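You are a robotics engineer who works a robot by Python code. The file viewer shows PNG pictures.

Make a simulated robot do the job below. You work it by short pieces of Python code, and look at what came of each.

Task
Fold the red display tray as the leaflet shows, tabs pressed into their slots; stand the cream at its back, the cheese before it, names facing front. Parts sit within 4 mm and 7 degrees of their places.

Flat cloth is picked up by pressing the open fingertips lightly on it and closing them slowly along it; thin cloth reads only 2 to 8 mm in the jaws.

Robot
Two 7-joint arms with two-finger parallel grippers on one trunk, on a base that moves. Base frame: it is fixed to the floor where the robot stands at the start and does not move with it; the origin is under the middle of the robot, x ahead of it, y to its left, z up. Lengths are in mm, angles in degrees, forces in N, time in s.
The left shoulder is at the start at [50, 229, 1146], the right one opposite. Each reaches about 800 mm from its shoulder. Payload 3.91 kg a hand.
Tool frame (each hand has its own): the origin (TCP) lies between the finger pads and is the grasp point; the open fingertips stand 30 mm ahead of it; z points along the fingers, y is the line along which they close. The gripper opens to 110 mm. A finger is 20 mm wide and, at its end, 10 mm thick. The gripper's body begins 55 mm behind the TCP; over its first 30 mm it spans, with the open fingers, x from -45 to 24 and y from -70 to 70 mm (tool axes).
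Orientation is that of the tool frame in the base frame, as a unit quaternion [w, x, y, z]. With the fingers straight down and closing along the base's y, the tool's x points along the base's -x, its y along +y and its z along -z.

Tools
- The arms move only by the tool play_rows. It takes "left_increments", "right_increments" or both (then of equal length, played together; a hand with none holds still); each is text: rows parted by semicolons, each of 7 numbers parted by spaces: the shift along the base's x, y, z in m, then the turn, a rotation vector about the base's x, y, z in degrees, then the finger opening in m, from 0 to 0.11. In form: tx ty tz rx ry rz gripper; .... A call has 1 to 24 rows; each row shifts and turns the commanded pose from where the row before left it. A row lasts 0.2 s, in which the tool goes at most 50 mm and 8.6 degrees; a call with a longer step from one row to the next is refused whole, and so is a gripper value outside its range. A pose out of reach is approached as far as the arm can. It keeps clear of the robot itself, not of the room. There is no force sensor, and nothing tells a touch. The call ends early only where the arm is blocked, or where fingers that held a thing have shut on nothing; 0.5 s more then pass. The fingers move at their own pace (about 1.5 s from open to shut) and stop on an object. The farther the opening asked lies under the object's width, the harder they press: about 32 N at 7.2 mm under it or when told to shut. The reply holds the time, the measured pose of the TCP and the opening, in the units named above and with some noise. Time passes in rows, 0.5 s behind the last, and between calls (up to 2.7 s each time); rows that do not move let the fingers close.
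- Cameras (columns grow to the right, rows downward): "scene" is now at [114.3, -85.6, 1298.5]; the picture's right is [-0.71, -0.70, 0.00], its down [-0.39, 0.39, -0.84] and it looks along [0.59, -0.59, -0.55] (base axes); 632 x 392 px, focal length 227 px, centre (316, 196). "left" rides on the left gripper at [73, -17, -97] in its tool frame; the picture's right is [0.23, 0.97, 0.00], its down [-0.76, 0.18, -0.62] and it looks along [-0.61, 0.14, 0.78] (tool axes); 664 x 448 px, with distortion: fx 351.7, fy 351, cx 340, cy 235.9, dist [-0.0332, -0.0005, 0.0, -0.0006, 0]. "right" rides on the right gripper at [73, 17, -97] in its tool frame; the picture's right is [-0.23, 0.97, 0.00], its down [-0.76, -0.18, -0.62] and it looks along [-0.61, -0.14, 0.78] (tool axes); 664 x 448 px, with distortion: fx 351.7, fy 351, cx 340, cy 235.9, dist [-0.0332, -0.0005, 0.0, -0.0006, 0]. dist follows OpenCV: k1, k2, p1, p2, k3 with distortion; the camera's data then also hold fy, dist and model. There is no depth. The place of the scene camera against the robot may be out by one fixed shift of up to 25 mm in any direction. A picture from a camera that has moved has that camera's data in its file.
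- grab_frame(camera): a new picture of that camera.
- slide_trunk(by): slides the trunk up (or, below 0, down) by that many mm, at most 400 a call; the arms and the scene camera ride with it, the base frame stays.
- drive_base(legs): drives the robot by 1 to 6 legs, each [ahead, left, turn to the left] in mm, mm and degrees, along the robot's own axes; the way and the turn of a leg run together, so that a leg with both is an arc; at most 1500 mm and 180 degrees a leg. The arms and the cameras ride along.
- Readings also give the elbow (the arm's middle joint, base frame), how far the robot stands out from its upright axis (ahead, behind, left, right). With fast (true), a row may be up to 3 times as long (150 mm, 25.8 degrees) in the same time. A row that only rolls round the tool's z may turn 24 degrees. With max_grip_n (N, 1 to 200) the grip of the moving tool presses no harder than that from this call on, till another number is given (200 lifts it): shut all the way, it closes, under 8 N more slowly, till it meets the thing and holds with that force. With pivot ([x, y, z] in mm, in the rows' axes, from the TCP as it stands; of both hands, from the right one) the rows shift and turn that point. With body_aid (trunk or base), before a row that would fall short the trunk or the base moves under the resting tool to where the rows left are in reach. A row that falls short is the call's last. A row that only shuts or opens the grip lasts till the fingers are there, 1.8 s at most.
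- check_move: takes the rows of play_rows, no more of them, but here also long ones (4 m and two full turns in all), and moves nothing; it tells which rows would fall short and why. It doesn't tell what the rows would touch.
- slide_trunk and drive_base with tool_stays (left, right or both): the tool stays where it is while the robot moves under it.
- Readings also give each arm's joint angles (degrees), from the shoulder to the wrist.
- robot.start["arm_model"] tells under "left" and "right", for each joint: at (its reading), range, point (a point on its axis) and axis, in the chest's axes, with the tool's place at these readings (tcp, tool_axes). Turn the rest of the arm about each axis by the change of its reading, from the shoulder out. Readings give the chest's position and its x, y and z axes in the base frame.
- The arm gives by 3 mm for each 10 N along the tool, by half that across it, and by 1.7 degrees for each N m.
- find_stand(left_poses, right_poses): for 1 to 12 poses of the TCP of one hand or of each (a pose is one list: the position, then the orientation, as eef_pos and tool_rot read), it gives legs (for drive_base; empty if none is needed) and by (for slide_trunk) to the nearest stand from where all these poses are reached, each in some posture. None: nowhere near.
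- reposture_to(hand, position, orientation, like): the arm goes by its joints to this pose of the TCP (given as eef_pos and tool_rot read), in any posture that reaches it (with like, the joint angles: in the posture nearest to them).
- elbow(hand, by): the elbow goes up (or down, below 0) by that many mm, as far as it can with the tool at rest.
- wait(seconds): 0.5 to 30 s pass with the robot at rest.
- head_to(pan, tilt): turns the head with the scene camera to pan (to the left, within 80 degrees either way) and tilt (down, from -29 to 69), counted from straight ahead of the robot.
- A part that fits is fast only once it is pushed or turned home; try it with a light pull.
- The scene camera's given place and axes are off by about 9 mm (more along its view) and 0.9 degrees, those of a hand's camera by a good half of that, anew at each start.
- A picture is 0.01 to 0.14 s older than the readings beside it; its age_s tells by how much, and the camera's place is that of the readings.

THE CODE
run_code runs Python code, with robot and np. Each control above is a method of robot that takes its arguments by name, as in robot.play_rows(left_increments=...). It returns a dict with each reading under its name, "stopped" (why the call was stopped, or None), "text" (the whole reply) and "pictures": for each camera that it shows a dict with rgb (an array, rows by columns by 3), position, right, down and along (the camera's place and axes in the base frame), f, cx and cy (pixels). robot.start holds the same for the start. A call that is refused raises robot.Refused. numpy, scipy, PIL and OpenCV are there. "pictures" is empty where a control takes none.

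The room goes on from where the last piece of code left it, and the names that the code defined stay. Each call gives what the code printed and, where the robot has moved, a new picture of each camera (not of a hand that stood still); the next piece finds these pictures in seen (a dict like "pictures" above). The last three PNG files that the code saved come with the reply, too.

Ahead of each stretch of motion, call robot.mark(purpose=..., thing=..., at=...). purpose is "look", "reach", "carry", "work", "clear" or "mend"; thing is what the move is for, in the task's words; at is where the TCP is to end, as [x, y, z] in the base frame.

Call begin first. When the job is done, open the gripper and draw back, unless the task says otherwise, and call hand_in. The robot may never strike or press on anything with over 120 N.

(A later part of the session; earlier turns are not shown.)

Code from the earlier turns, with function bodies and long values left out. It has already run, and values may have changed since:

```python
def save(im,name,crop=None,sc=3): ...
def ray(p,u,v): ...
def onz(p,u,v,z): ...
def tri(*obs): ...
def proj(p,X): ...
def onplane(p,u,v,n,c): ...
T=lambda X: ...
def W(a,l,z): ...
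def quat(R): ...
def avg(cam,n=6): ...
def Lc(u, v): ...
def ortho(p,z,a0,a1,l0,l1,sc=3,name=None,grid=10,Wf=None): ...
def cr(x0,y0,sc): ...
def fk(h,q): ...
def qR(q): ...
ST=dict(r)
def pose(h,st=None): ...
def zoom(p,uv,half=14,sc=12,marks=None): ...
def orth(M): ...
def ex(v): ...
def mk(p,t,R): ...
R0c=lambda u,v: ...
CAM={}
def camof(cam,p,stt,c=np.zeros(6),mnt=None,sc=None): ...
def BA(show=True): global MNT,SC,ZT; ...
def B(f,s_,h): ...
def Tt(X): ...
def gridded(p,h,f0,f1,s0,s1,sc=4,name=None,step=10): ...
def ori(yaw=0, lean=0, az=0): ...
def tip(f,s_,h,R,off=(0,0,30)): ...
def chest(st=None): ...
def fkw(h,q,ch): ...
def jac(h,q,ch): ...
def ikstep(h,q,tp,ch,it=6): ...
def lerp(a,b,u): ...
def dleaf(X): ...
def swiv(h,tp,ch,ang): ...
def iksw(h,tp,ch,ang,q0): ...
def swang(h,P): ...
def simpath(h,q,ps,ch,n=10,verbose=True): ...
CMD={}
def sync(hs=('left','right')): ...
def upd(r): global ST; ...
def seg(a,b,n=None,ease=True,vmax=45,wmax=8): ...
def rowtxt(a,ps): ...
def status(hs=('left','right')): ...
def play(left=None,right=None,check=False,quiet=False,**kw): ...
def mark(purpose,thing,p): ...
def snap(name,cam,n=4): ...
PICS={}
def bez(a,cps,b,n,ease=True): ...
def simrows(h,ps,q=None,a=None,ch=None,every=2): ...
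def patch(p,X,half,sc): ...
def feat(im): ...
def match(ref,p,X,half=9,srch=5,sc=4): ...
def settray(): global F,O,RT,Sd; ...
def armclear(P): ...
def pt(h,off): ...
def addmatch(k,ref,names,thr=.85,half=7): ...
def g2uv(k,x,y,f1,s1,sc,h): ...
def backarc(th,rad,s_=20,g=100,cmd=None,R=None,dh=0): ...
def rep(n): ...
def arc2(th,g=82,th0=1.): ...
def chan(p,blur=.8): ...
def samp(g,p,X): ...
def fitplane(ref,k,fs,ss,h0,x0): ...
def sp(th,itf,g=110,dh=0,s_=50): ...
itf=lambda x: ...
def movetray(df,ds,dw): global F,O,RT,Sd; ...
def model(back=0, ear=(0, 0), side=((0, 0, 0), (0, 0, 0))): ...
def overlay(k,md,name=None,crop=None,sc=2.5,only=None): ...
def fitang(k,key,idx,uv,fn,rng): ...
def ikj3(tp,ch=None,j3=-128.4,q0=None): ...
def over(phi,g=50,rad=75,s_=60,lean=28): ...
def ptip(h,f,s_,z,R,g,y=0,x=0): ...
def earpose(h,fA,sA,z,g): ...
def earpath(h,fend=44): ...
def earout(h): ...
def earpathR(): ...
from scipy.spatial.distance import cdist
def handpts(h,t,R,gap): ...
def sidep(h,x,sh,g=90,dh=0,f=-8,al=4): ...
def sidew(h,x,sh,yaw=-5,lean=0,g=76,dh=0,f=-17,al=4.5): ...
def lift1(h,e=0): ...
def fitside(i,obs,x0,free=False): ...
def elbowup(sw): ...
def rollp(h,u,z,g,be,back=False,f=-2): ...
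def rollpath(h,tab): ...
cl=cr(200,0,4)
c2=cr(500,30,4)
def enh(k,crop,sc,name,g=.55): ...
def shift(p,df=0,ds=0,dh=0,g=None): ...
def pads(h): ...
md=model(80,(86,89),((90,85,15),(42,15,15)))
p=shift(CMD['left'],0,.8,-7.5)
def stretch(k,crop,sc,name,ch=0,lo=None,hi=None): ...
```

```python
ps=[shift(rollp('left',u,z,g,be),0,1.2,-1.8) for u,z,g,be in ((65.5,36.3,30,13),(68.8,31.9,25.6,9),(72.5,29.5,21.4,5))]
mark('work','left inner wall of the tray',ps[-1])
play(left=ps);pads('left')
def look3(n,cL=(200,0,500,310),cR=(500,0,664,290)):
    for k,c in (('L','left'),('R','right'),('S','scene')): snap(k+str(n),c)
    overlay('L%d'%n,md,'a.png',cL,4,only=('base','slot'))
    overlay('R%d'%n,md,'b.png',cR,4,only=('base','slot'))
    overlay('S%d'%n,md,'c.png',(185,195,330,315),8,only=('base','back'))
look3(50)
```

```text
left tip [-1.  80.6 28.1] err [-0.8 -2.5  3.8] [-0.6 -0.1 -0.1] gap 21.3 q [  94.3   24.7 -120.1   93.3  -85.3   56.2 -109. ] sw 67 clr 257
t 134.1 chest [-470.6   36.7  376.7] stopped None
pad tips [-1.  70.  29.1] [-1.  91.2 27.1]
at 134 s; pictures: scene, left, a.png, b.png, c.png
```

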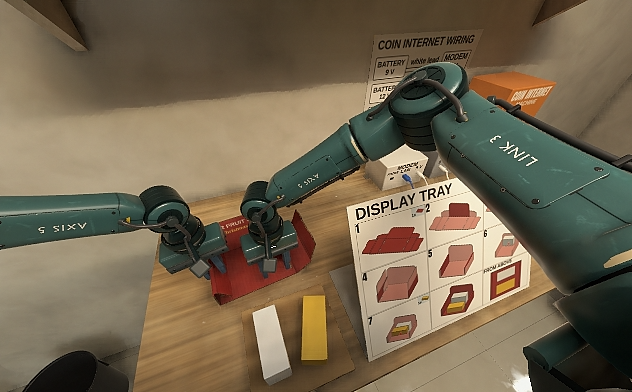

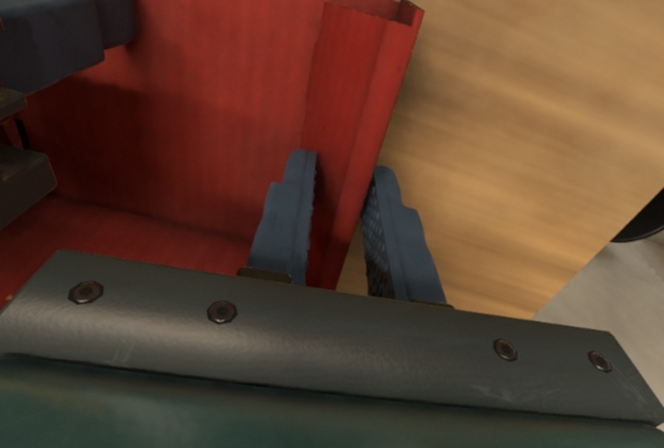

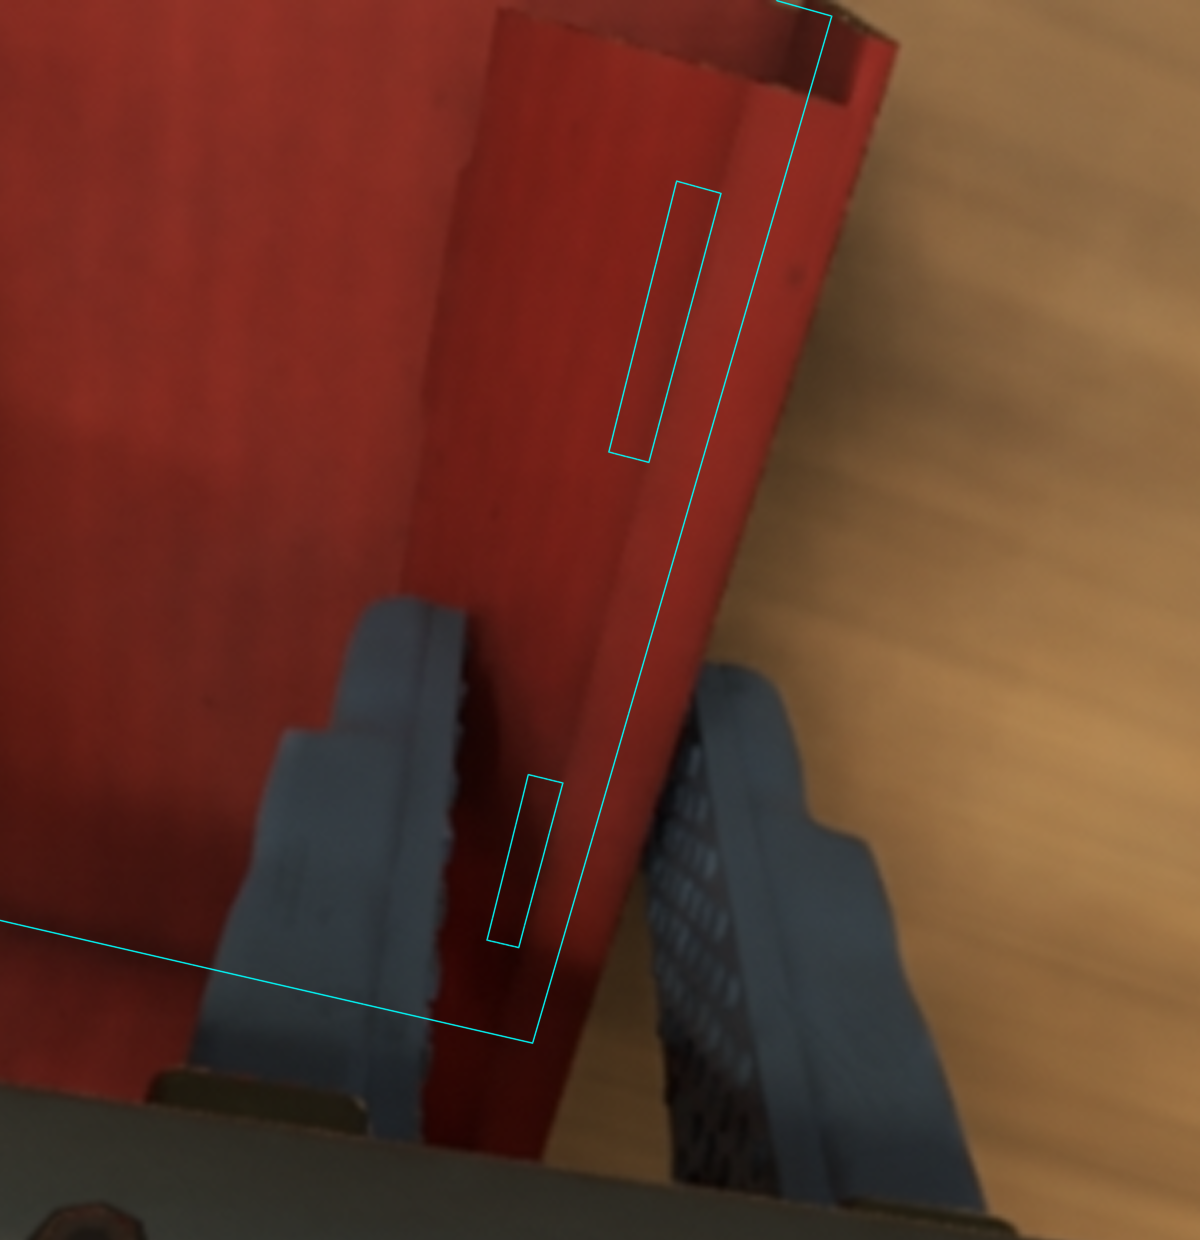

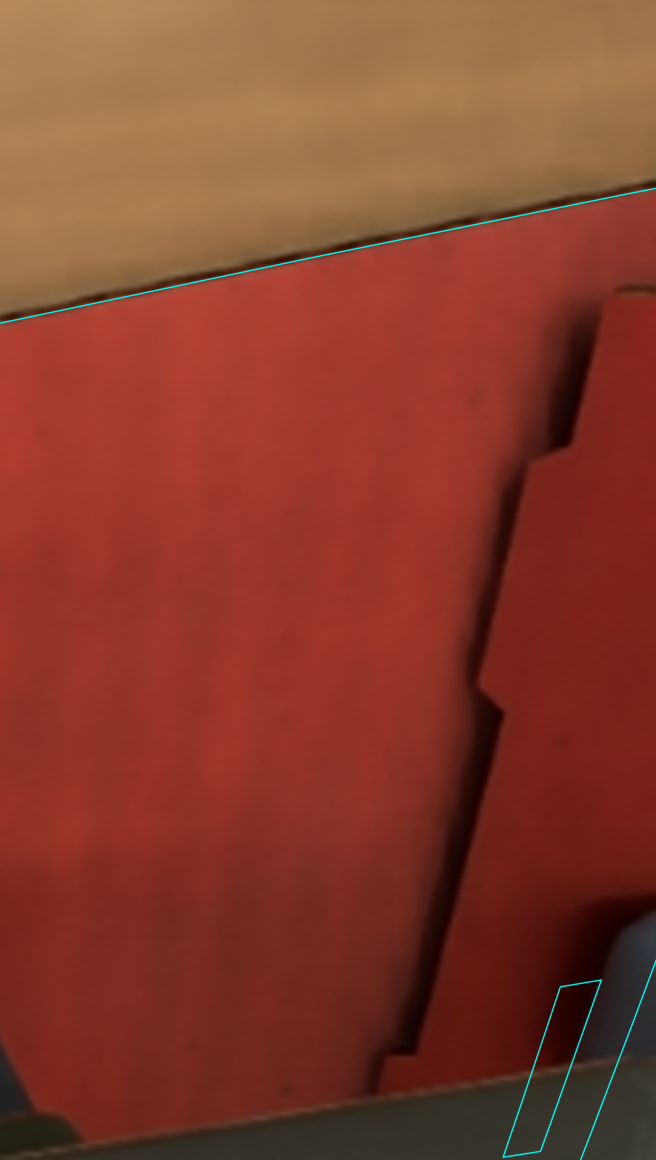

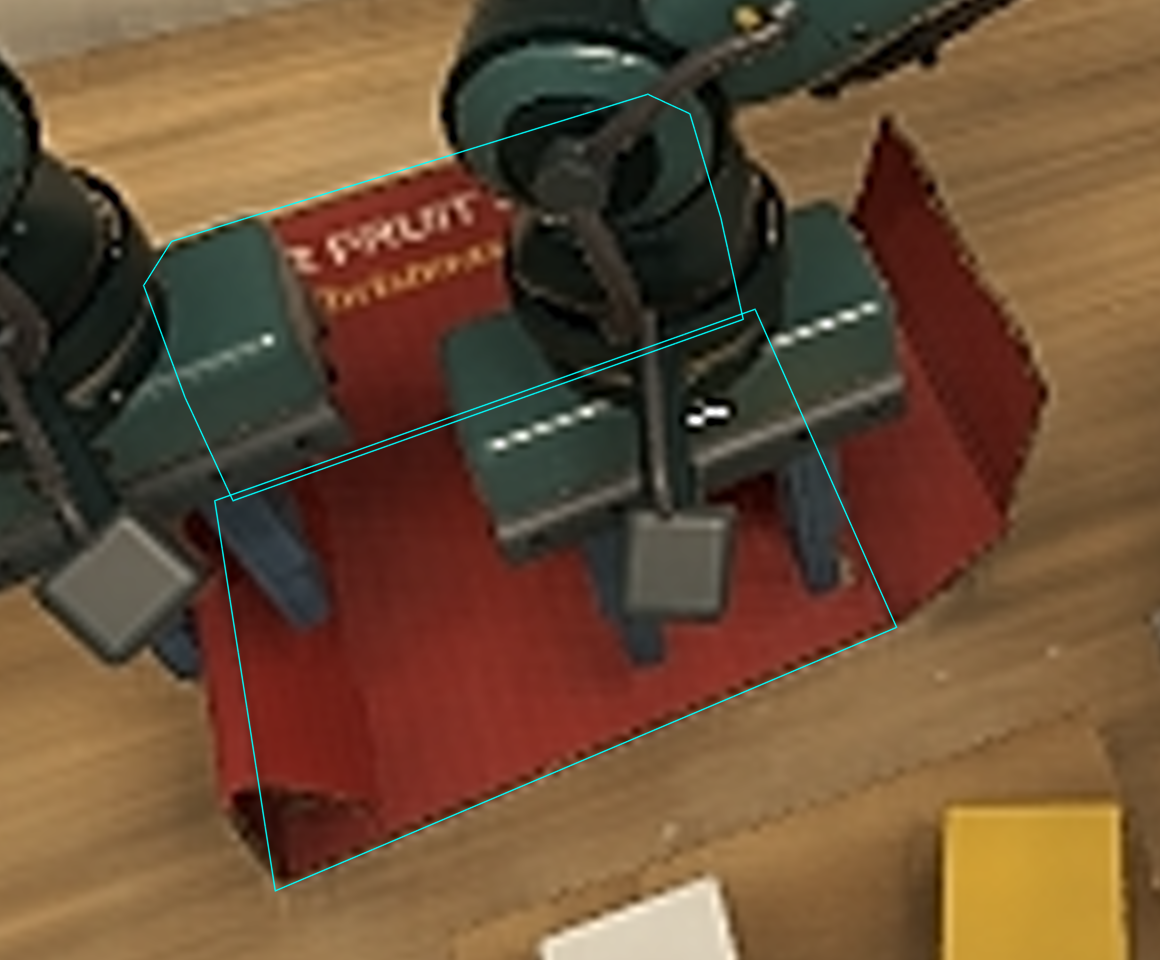

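```python
c3=cr(500,0,4)
for a,b in (((458,176),(528,463)),((420,405),(477,688)),((472,158),(571,446)),((498,10),(614,295))):
    X,e=tri((CAM['L50'],*cl(*a)),(CAM['R50'],*c3(*b)));print(Tt(X),e)
for uv in ((848,103),(868,33),(899,45),(748,85)): print([Tt(onz(CAM['L50'],*cl(*uv),O[2]+h)) for h in (48,53)])
tl,Rl=pose('left');tr_,Rr=pose('right')
p=rollp('left',80.5,27.8,12,0)
print(cdist(handpts('left',p[0],p[1],12),handpts('right',tr_,Rr,44)).min(), cdist(handpts('left',tl,Rl,21),handpts('right',tr_,Rr,44)).min())
```

```text
[-45.4  58.8   6.1] [0.2, 0.2]
[-22.7  58.9   6.2] [0.4, 0.4]
[-47.7  60.1   9. ] [0.1, 0.1]
[-60.3  60.2   9.6] [0.1, 0.1]
[array([-63.6,  89. ,  48. ]), array([-64. ,  88.4,  53. ])]
[array([-67.9,  88.9,  48. ]), array([-68.1,  88.3,  53. ])]
[array([-67.7,  91.1,  48. ]), array([-67.9,  90.4,  53. ])]
[array([-63.,  82.,  48.]), array([-63.5,  81.7,  53. ])]
14.653587548300054 19.012920351022977
at 134 s; pictures: none, as the robot has not moved
```

```python
ps=[shift(rollp('left',u,z,g,be),0,3,-1.2) for u,z,g,be in ((74.8,28.4,18.3,2.5),(78,28.5,15.2,1),(80.7,28.2,12.1,0))]
mark('work','left inner wall of the tray',ps[-1])
play(left=ps);pads('left')
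look3(51)
```

```text
left tip [-1.4 84.4 27.3] err [-1.2 -4.1  2.8] [-1.3 -0.1 -0. ] gap 15.7 q [  95.    22.1 -121.    92.   -85.4   59.6 -107.6] sw 65 clr 246
t 135.1 chest [-470.4   36.7  376.7] stopped None
pad tips [-1.4 76.6 27.4] [-1.4 92.3 27.1]
at 135 s; pictures: scene, left, a.png, b.png, c.png
```

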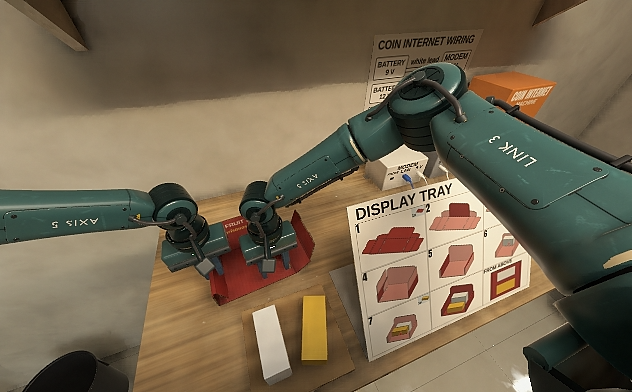

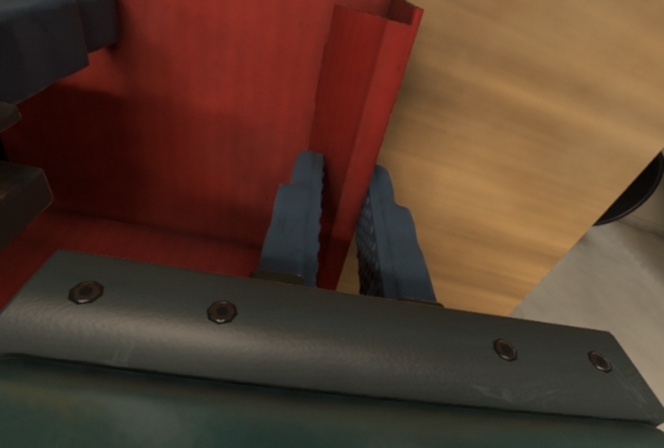

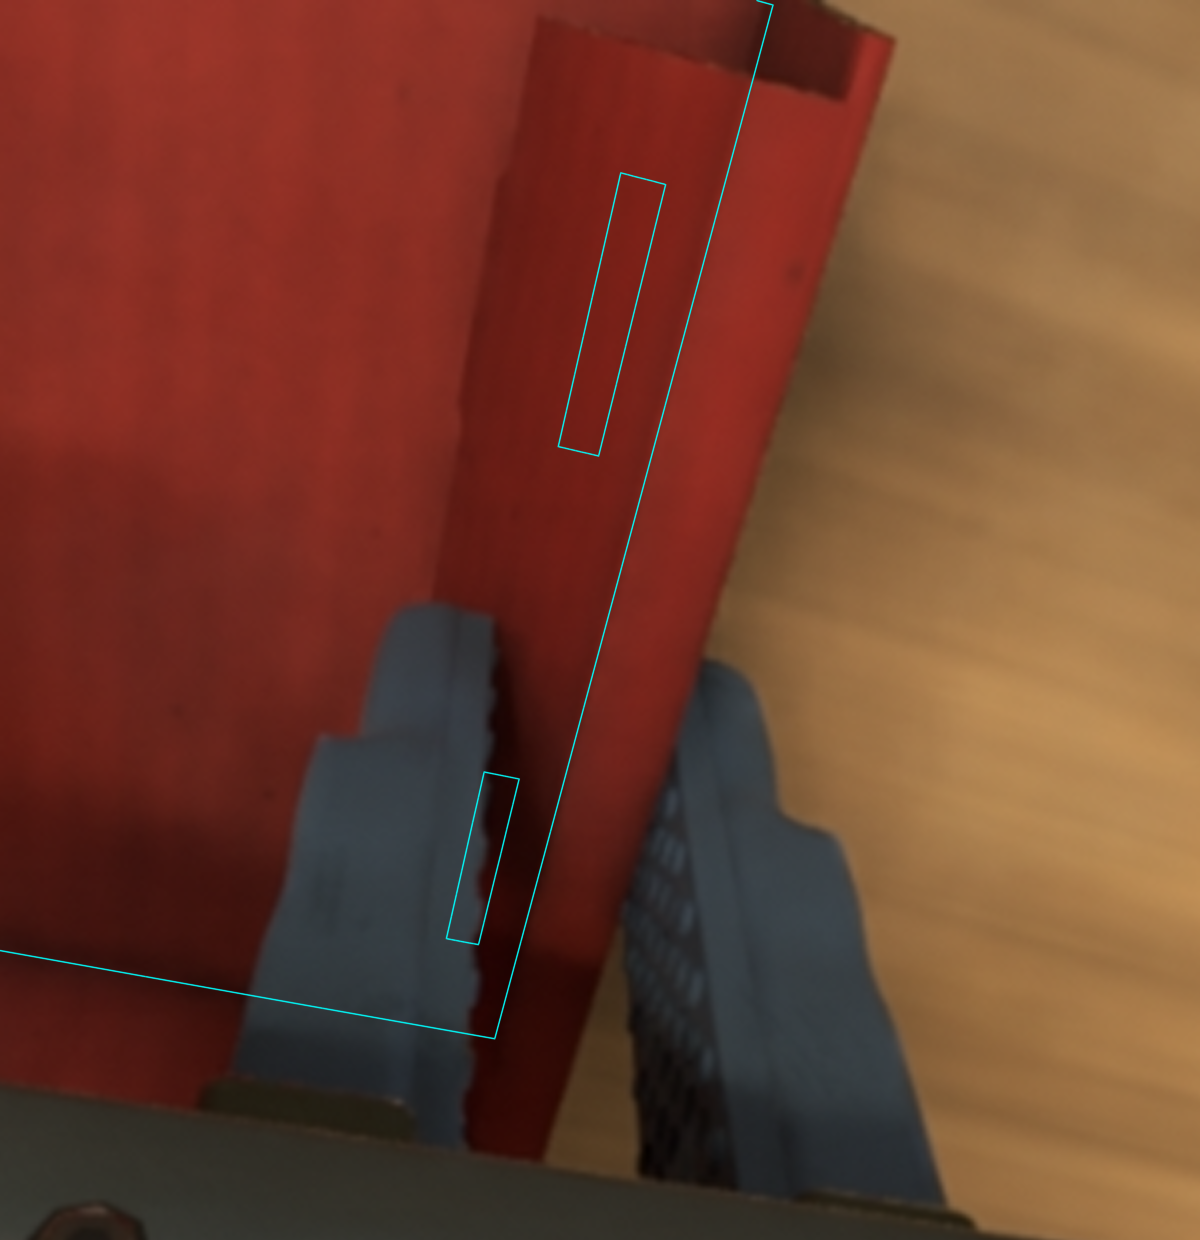

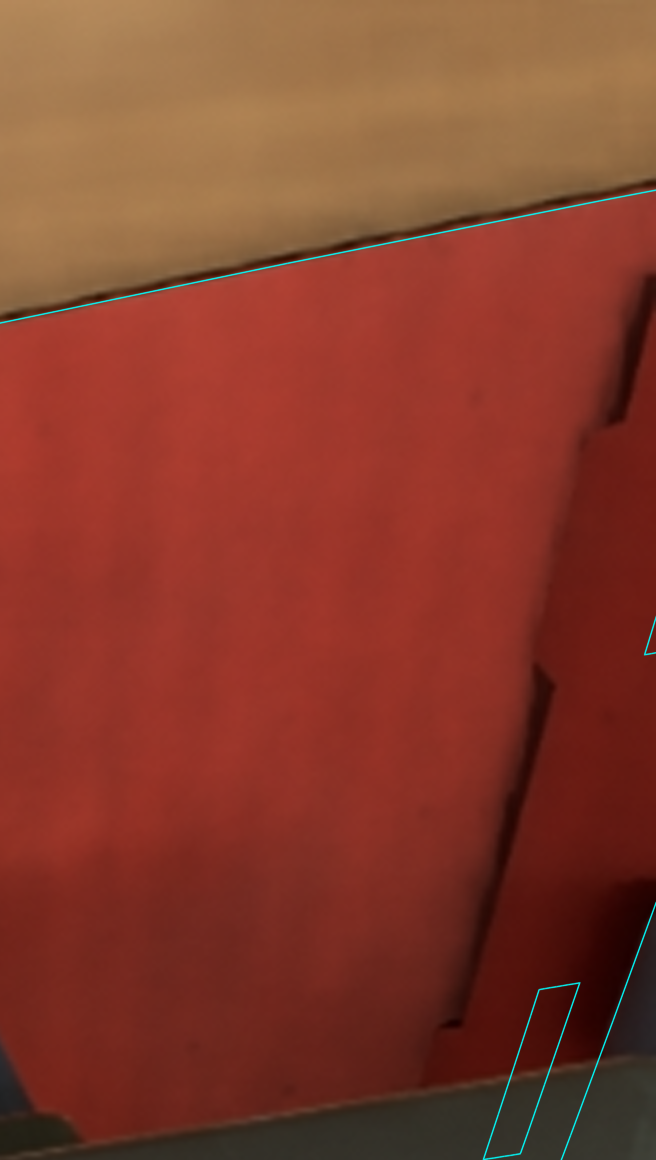

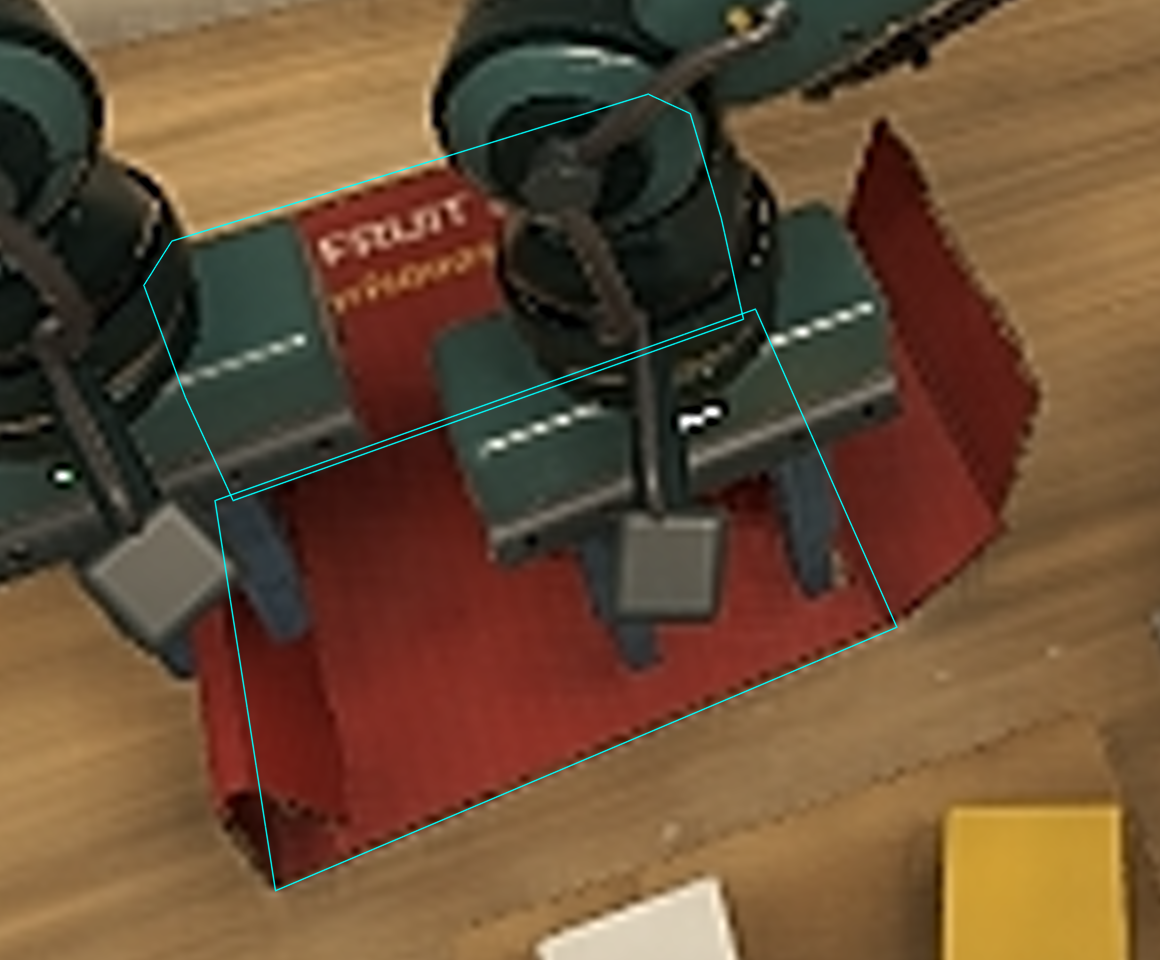

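```python
for a,b in (((497,185),(583,436)),((458,412),(534,663)),((510,166),(624,421))):
    X,e=tri((CAM['L51'],*cl(*a)),(CAM['R51'],*c3(*b)));print(Tt(X),e,Tt(onz(CAM['R51'],*c3(*b),O[2]+3.8)))
for uv in ((846,100),(860,30),(896,40),(750,80)): print([Tt(onz(CAM['L51'],*cl(*uv),O[2]+h)) for h in (48,53)])
status()
overlay('R51',md,'a.png',(180,110,340,340),6,only=('base','slot1'));
```

```text
[-45.6  68.1   2.6] [0.1, 0.1] [-46.2  67.2   3.8]
[-22.9  68.4   3.4] [0.1, 0.1] [-23.2  68.1   3.8]
[-47.9  69.    5.9] [0.1, 0.1] [-46.9  70.7   3.8]
[array([-64.2,  91. ,  48. ]), array([-64.6,  90. ,  53. ])]
[array([-68.3,  90.5,  48. ]), array([-68.6,  89.6,  53. ])]
[array([-68.4,  93. ,  48. ]), array([-68.6,  92. ,  53. ])]
[array([-63.8,  84.2,  48. ]), array([-64.2,  83.6,  53. ])]
left tip [-1.4 84.4 27.3] err [-1.2 -4.1  2.8] [-1.3 -0.1 -0. ] gap 15.7 q [  95.    22.1 -121.    92.   -85.4   59.6 -107.6] sw 65 clr 246
right tip [-39.8 -45.    3.8] err [2.9 1.1 6.3] [ 0.2 -0.6 -0. ] gap 43.6 q [  95.8   10.3 -127.4   87.7  -77.4   55.6 -115.1] sw 58 clr 35
t 135.1 chest [-470.4   36.7  376.7] stopped None
at 135 s; pictures: a.png
```

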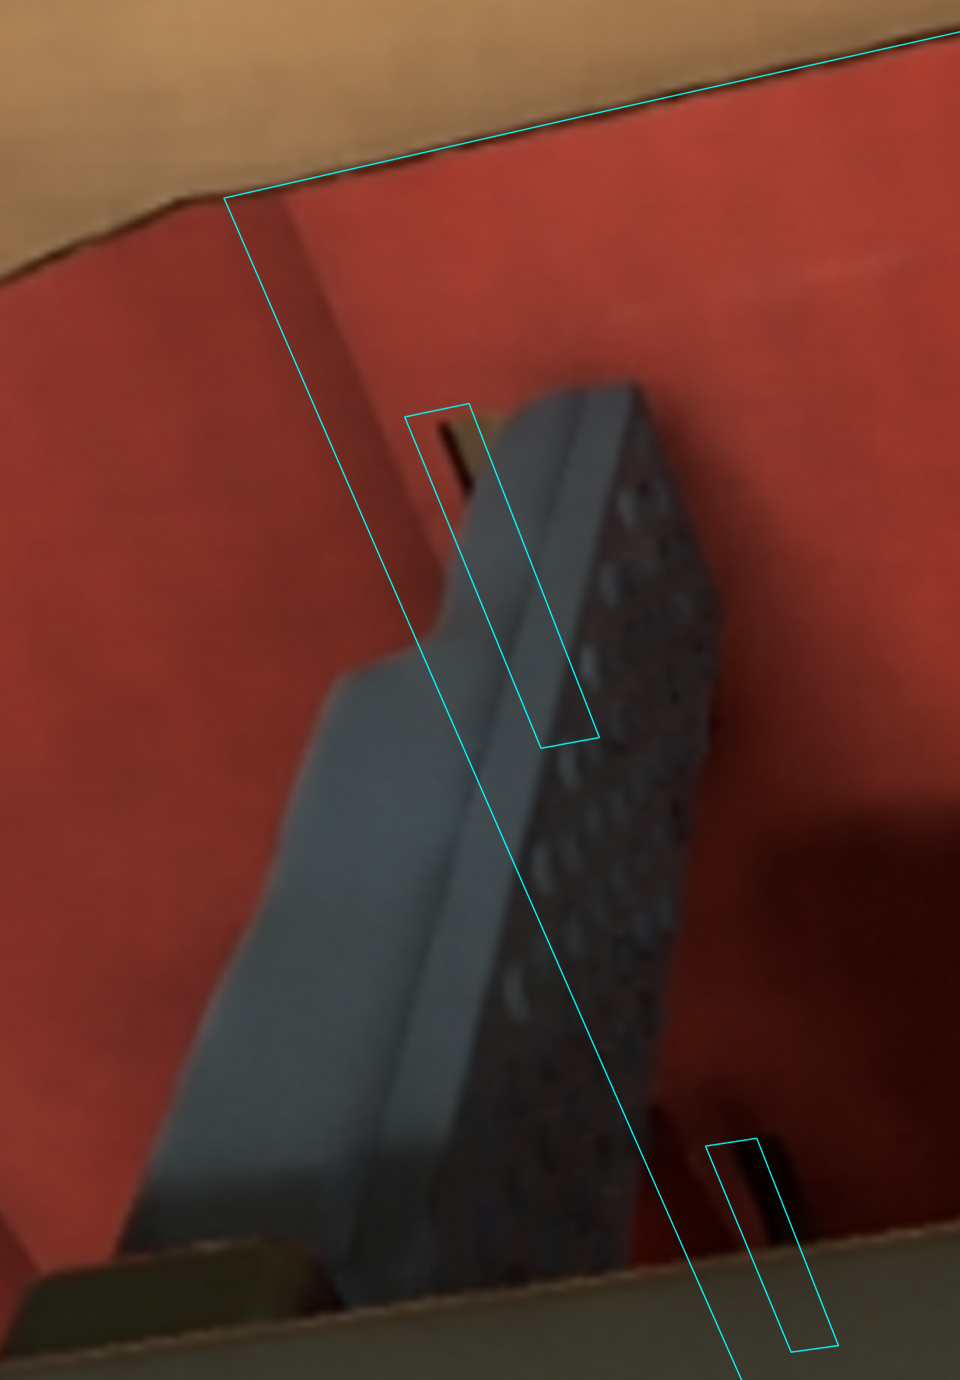

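```python
ps=[shift(rollp('left',u,z,g,be),0,ds,-.8) for u,z,g,be,ds in ((73,25,21.5,0,3),(70,17,24.6,0,2),(67.5,9,27.7,0,1.6))]
mark('work','left inner wall of the tray',ps[-1])
play(left=ps);pads('left');status(('right',))
look3(52)
```

```text
left tip [-2.4 83.   9.6] err [-2.2  1.2  3.9] [ 0.  0. -0.] gap 27.9 q [  93.5   19.8 -122.7   89.9  -86.    58.6 -106.9] sw 64 clr 241
t 136.3 chest [-470.4   36.9  376.4] stopped None
pad tips [-2.4 69.   9.6] [-2.4 96.9  9.6]
right tip [-39.8 -45.1   3.7] err [2.8 1.  6.2] [-0.1 -0.6 -0.2] gap 43.6 q [  95.8   10.4 -127.3   87.8  -77.4   55.6 -115.1] sw 58 clr 34
t 136.3 chest [-470.4   36.9  376.4] stopped None
at 136 s; pictures: scene, left, a.png, b.png, c.png
```

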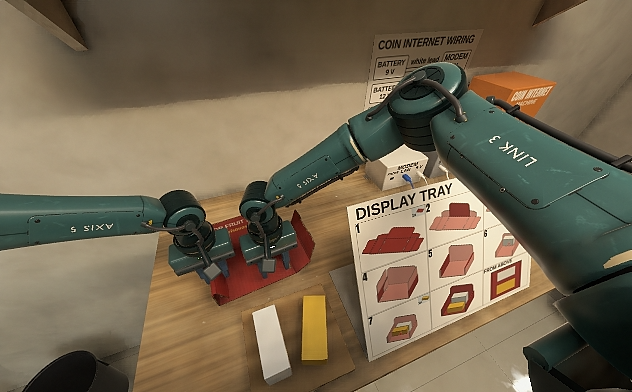

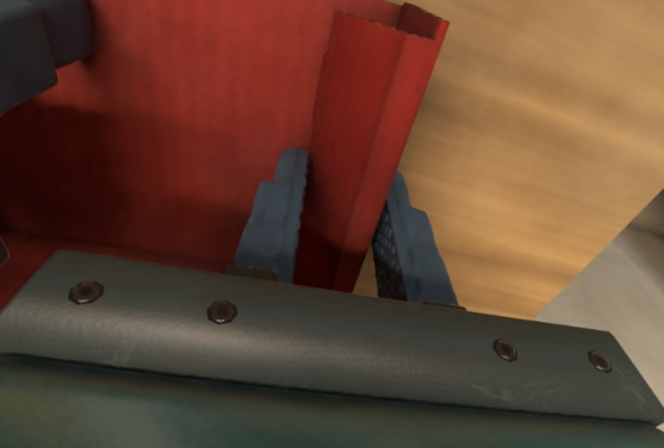

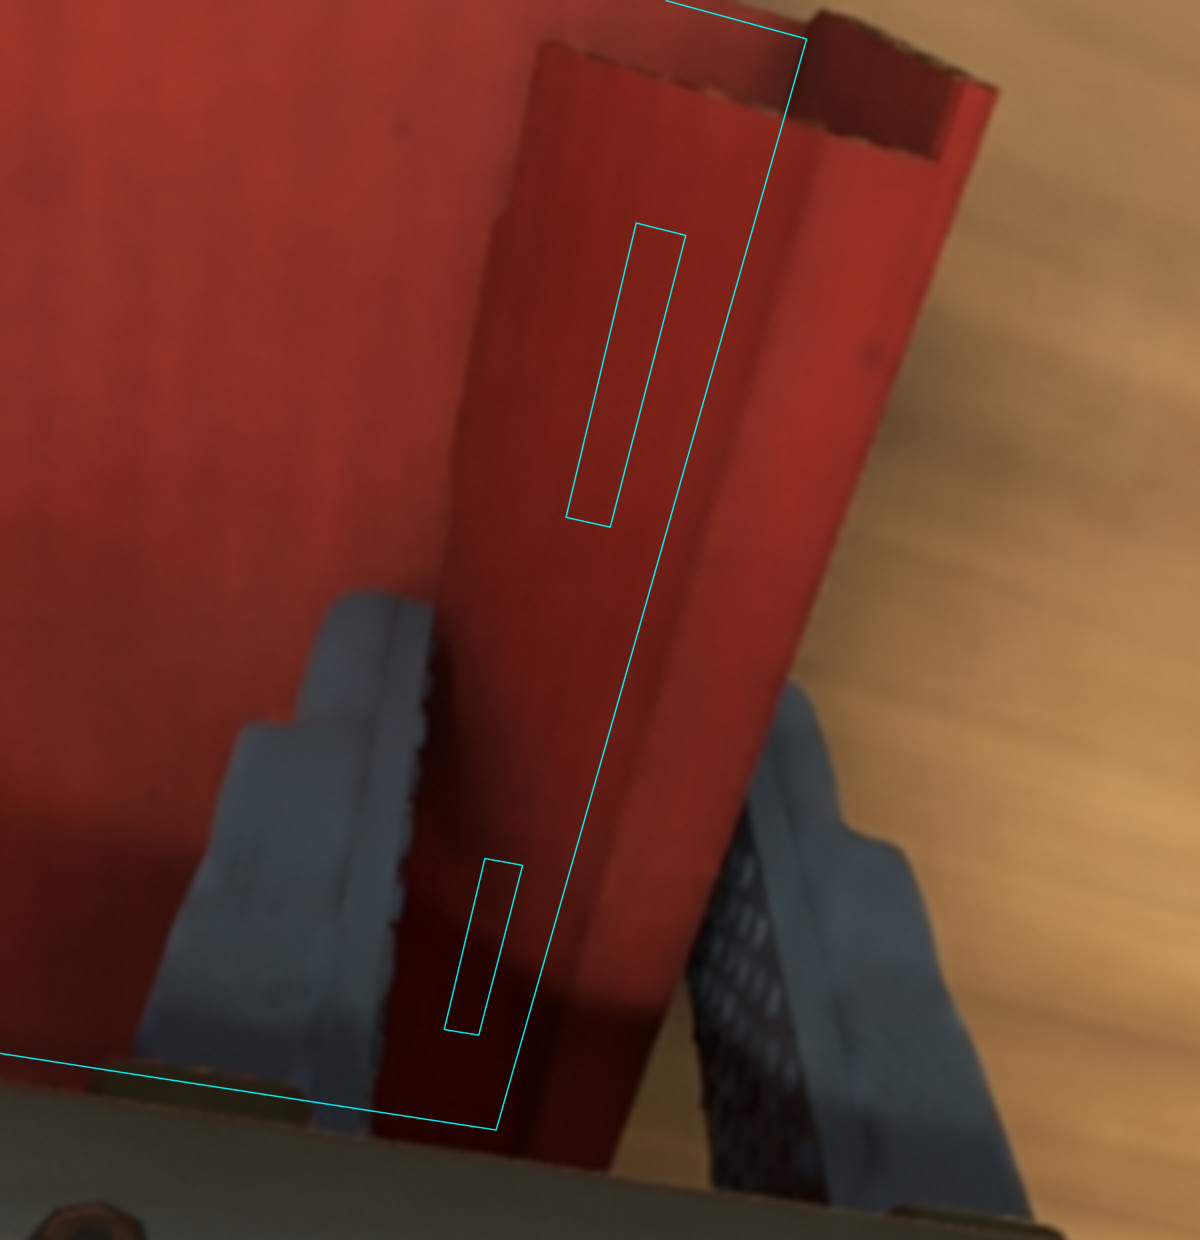

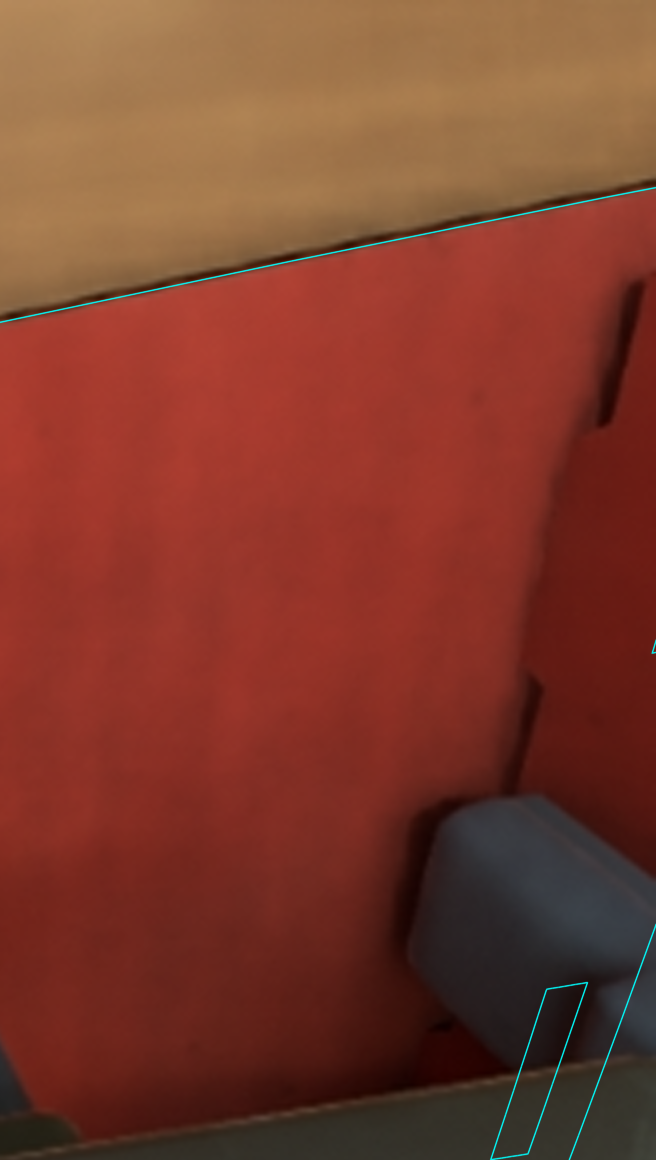

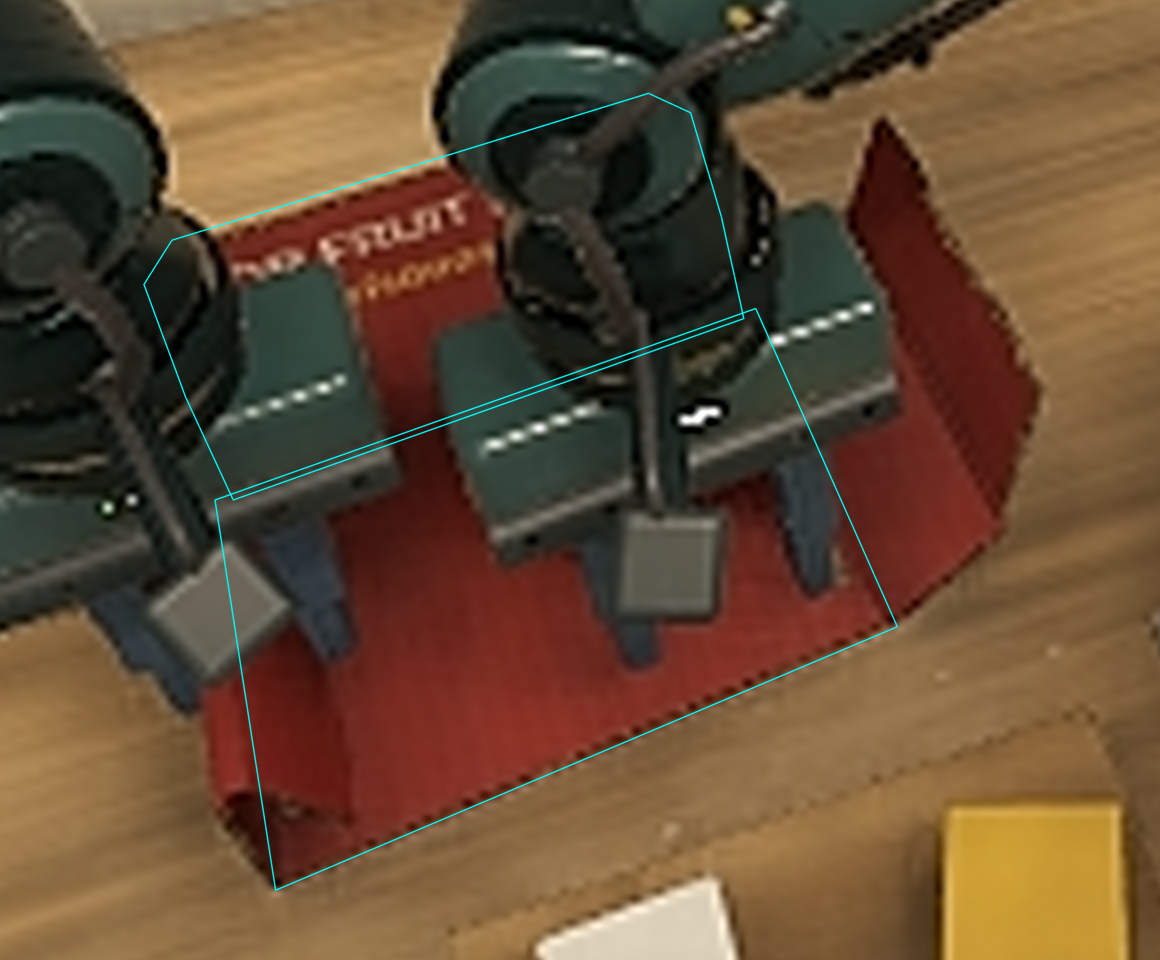

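```python
movetray(0,2.1,0)
c=CMD['left'];ps=[shift(c,0,ds,dh,g) for ds,dh,g in ((1,.3,24.6),(2.6,.6,21.5),(4.2,.9,18.4),(5.8,1.2,15.3),(7.4,1.2,12.1))]
mark('work','tabs of the left inner wall',ps[-1])
play(left=ps);pads('left');status(('right',))
look3(53)
```

```text
left tip [-3.2 83.   9.8] err [-3.  -4.1  2.9] [-0.7  0.   0.1] gap 12.6 q [  93.6   21.  -122.6   90.7  -86.1   58.  -107.3] sw 64 clr 247
t 137.5 chest [-470.6   34.7  376.3] stopped None
pad tips [-3.2 76.7  9.8] [-3.2 89.3  9.7]
right tip [-39.8 -47.1   3.8] err [2.9 1.1 6.3] [ 0.  -0.6 -0.2] gap 43.6 q [  95.8   10.3 -127.3   87.8  -77.4   55.5 -115.1] sw 58 clr 34
t 137.5 chest [-470.6   34.7  376.3] stopped None
at 138 s; pictures: scene, left, a.png, b.png, c.png
```

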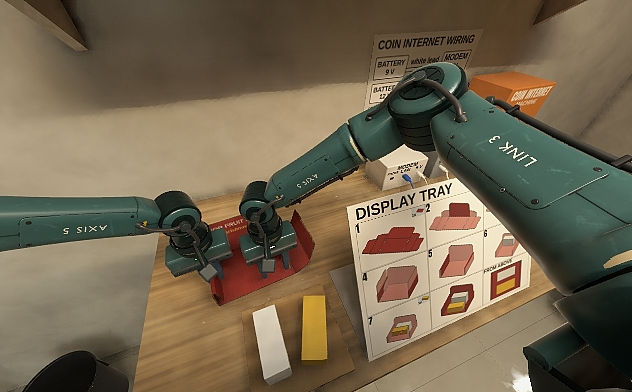

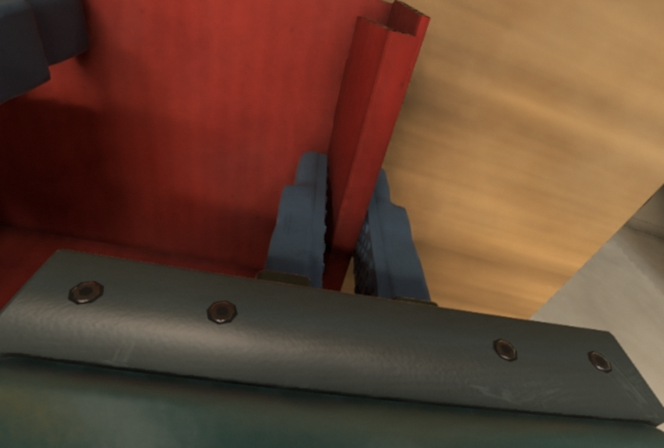

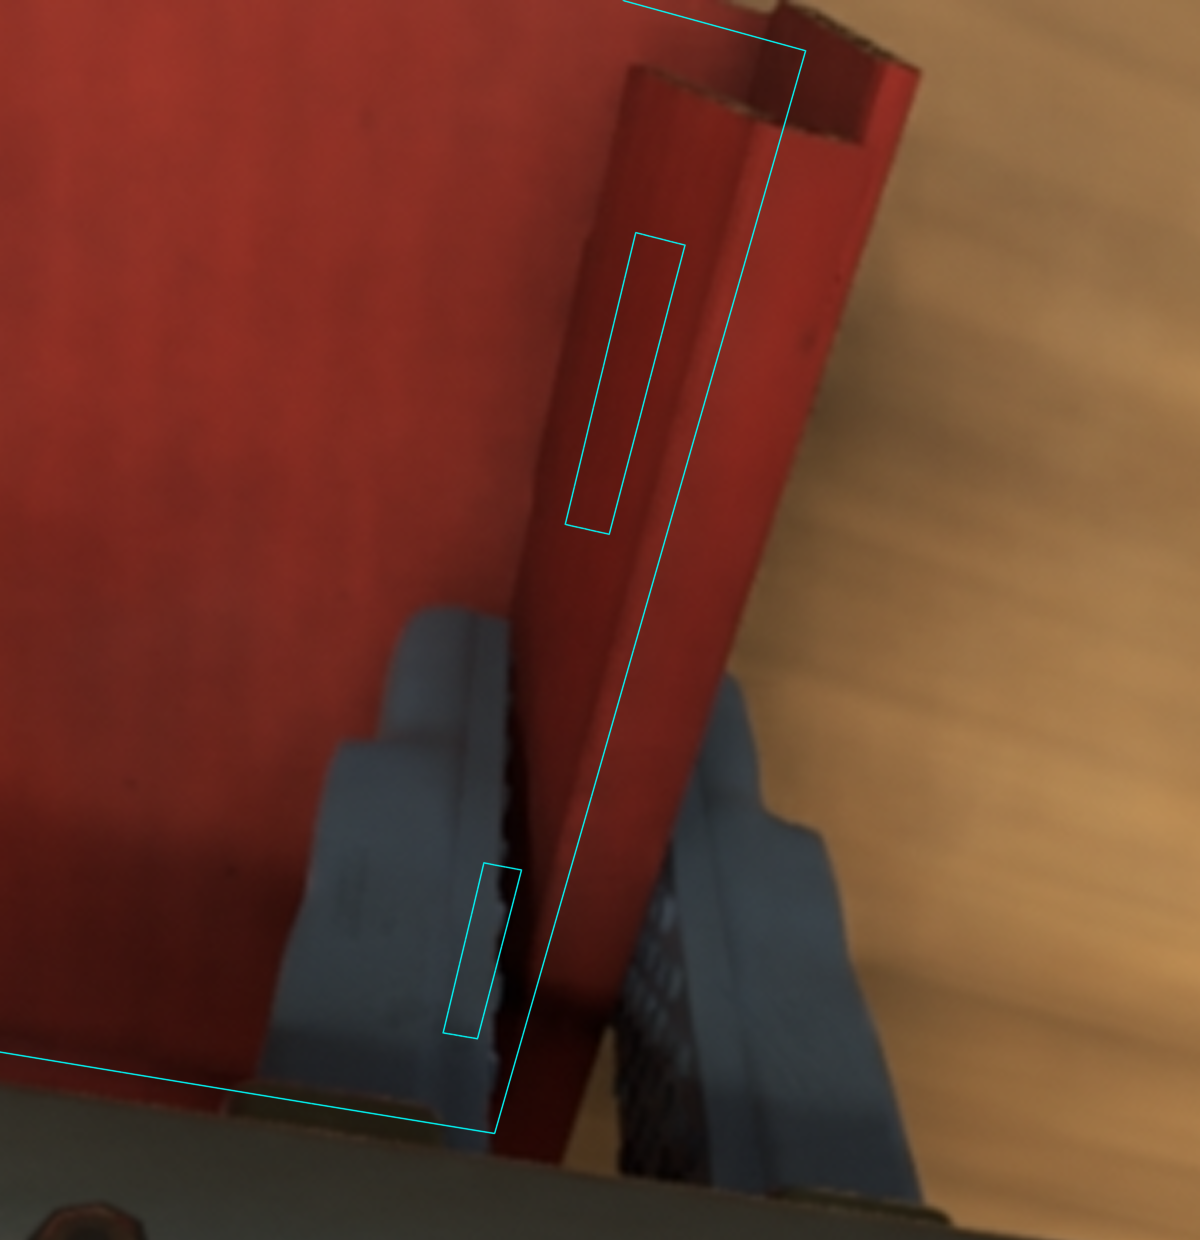

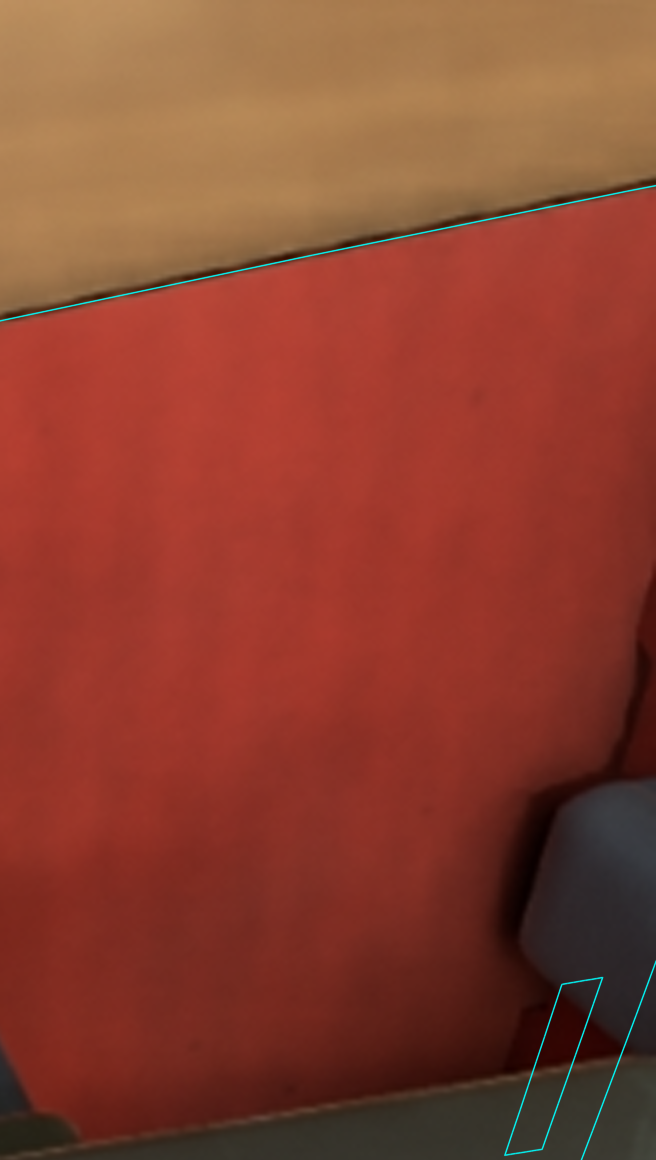

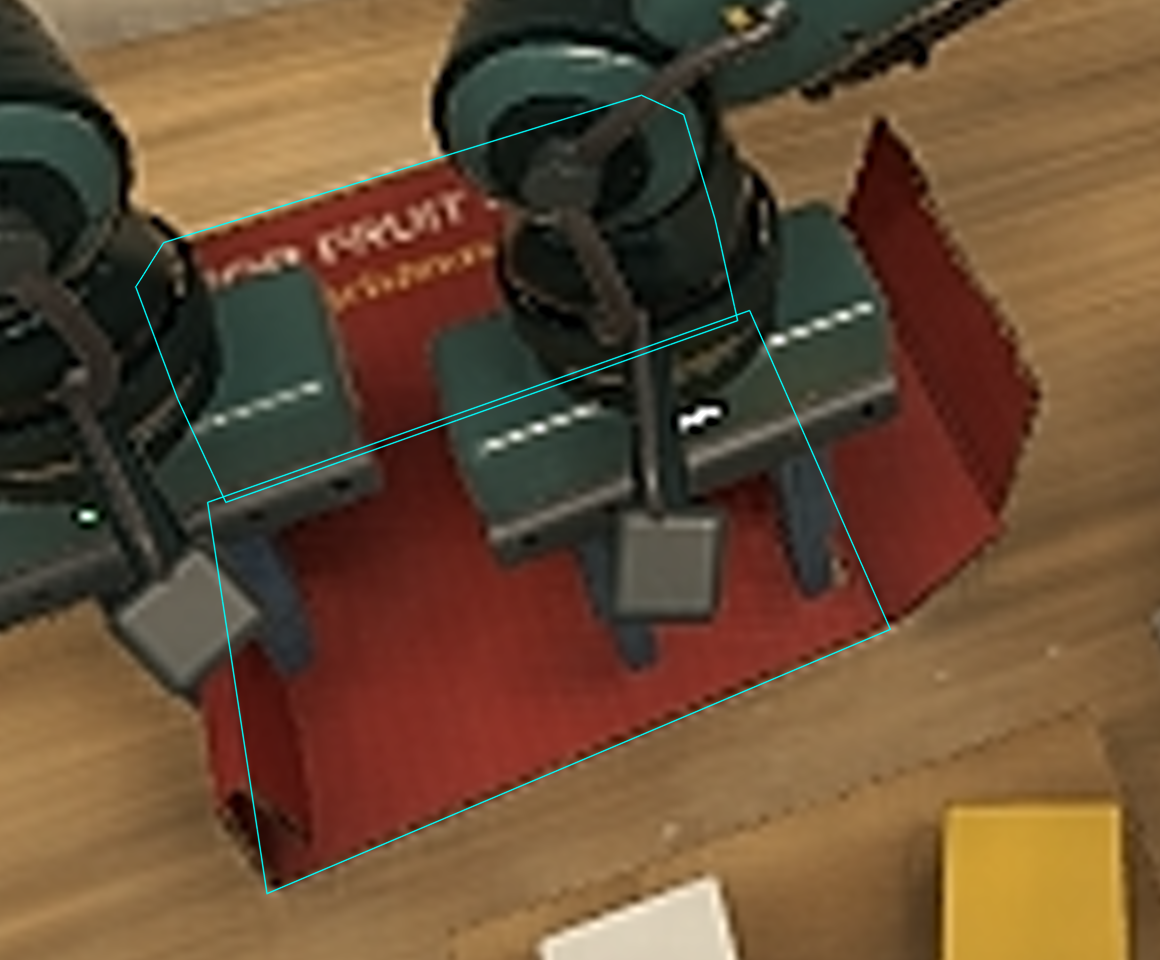

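```python
c=CMD['left'];ps=[shift(c,0,1,0,8.4)]*2
mark('work','tabs of the left inner wall',ps[-1])
play(left=ps);pads('left');status(('right',))
look3(54)
```

```text
left tip [-2.9 85.  10.2] err [-2.7 -3.1  3.3] [-0.2  0.2 -0. ] gap 8.5 q [  93.7   20.9 -122.8   90.5  -86.    58.5 -107.2] sw 64 clr 247
t 138.4 chest [-470.5   34.6  376.4] stopped None
pad tips [-2.9 80.7 10.2] [-2.9 89.2 10.2]
right tip [-39.9 -46.9   3.7] err [2.8 1.3 6.2] [ 0.  -0.6 -0.2] gap 43.6 q [  95.8   10.3 -127.3   87.8  -77.5   55.5 -115.1] sw 58 clr 34
t 138.4 chest [-470.5   34.6  376.4] stopped None
at 138 s; pictures: scene, left, a.png, b.png, c.png
```

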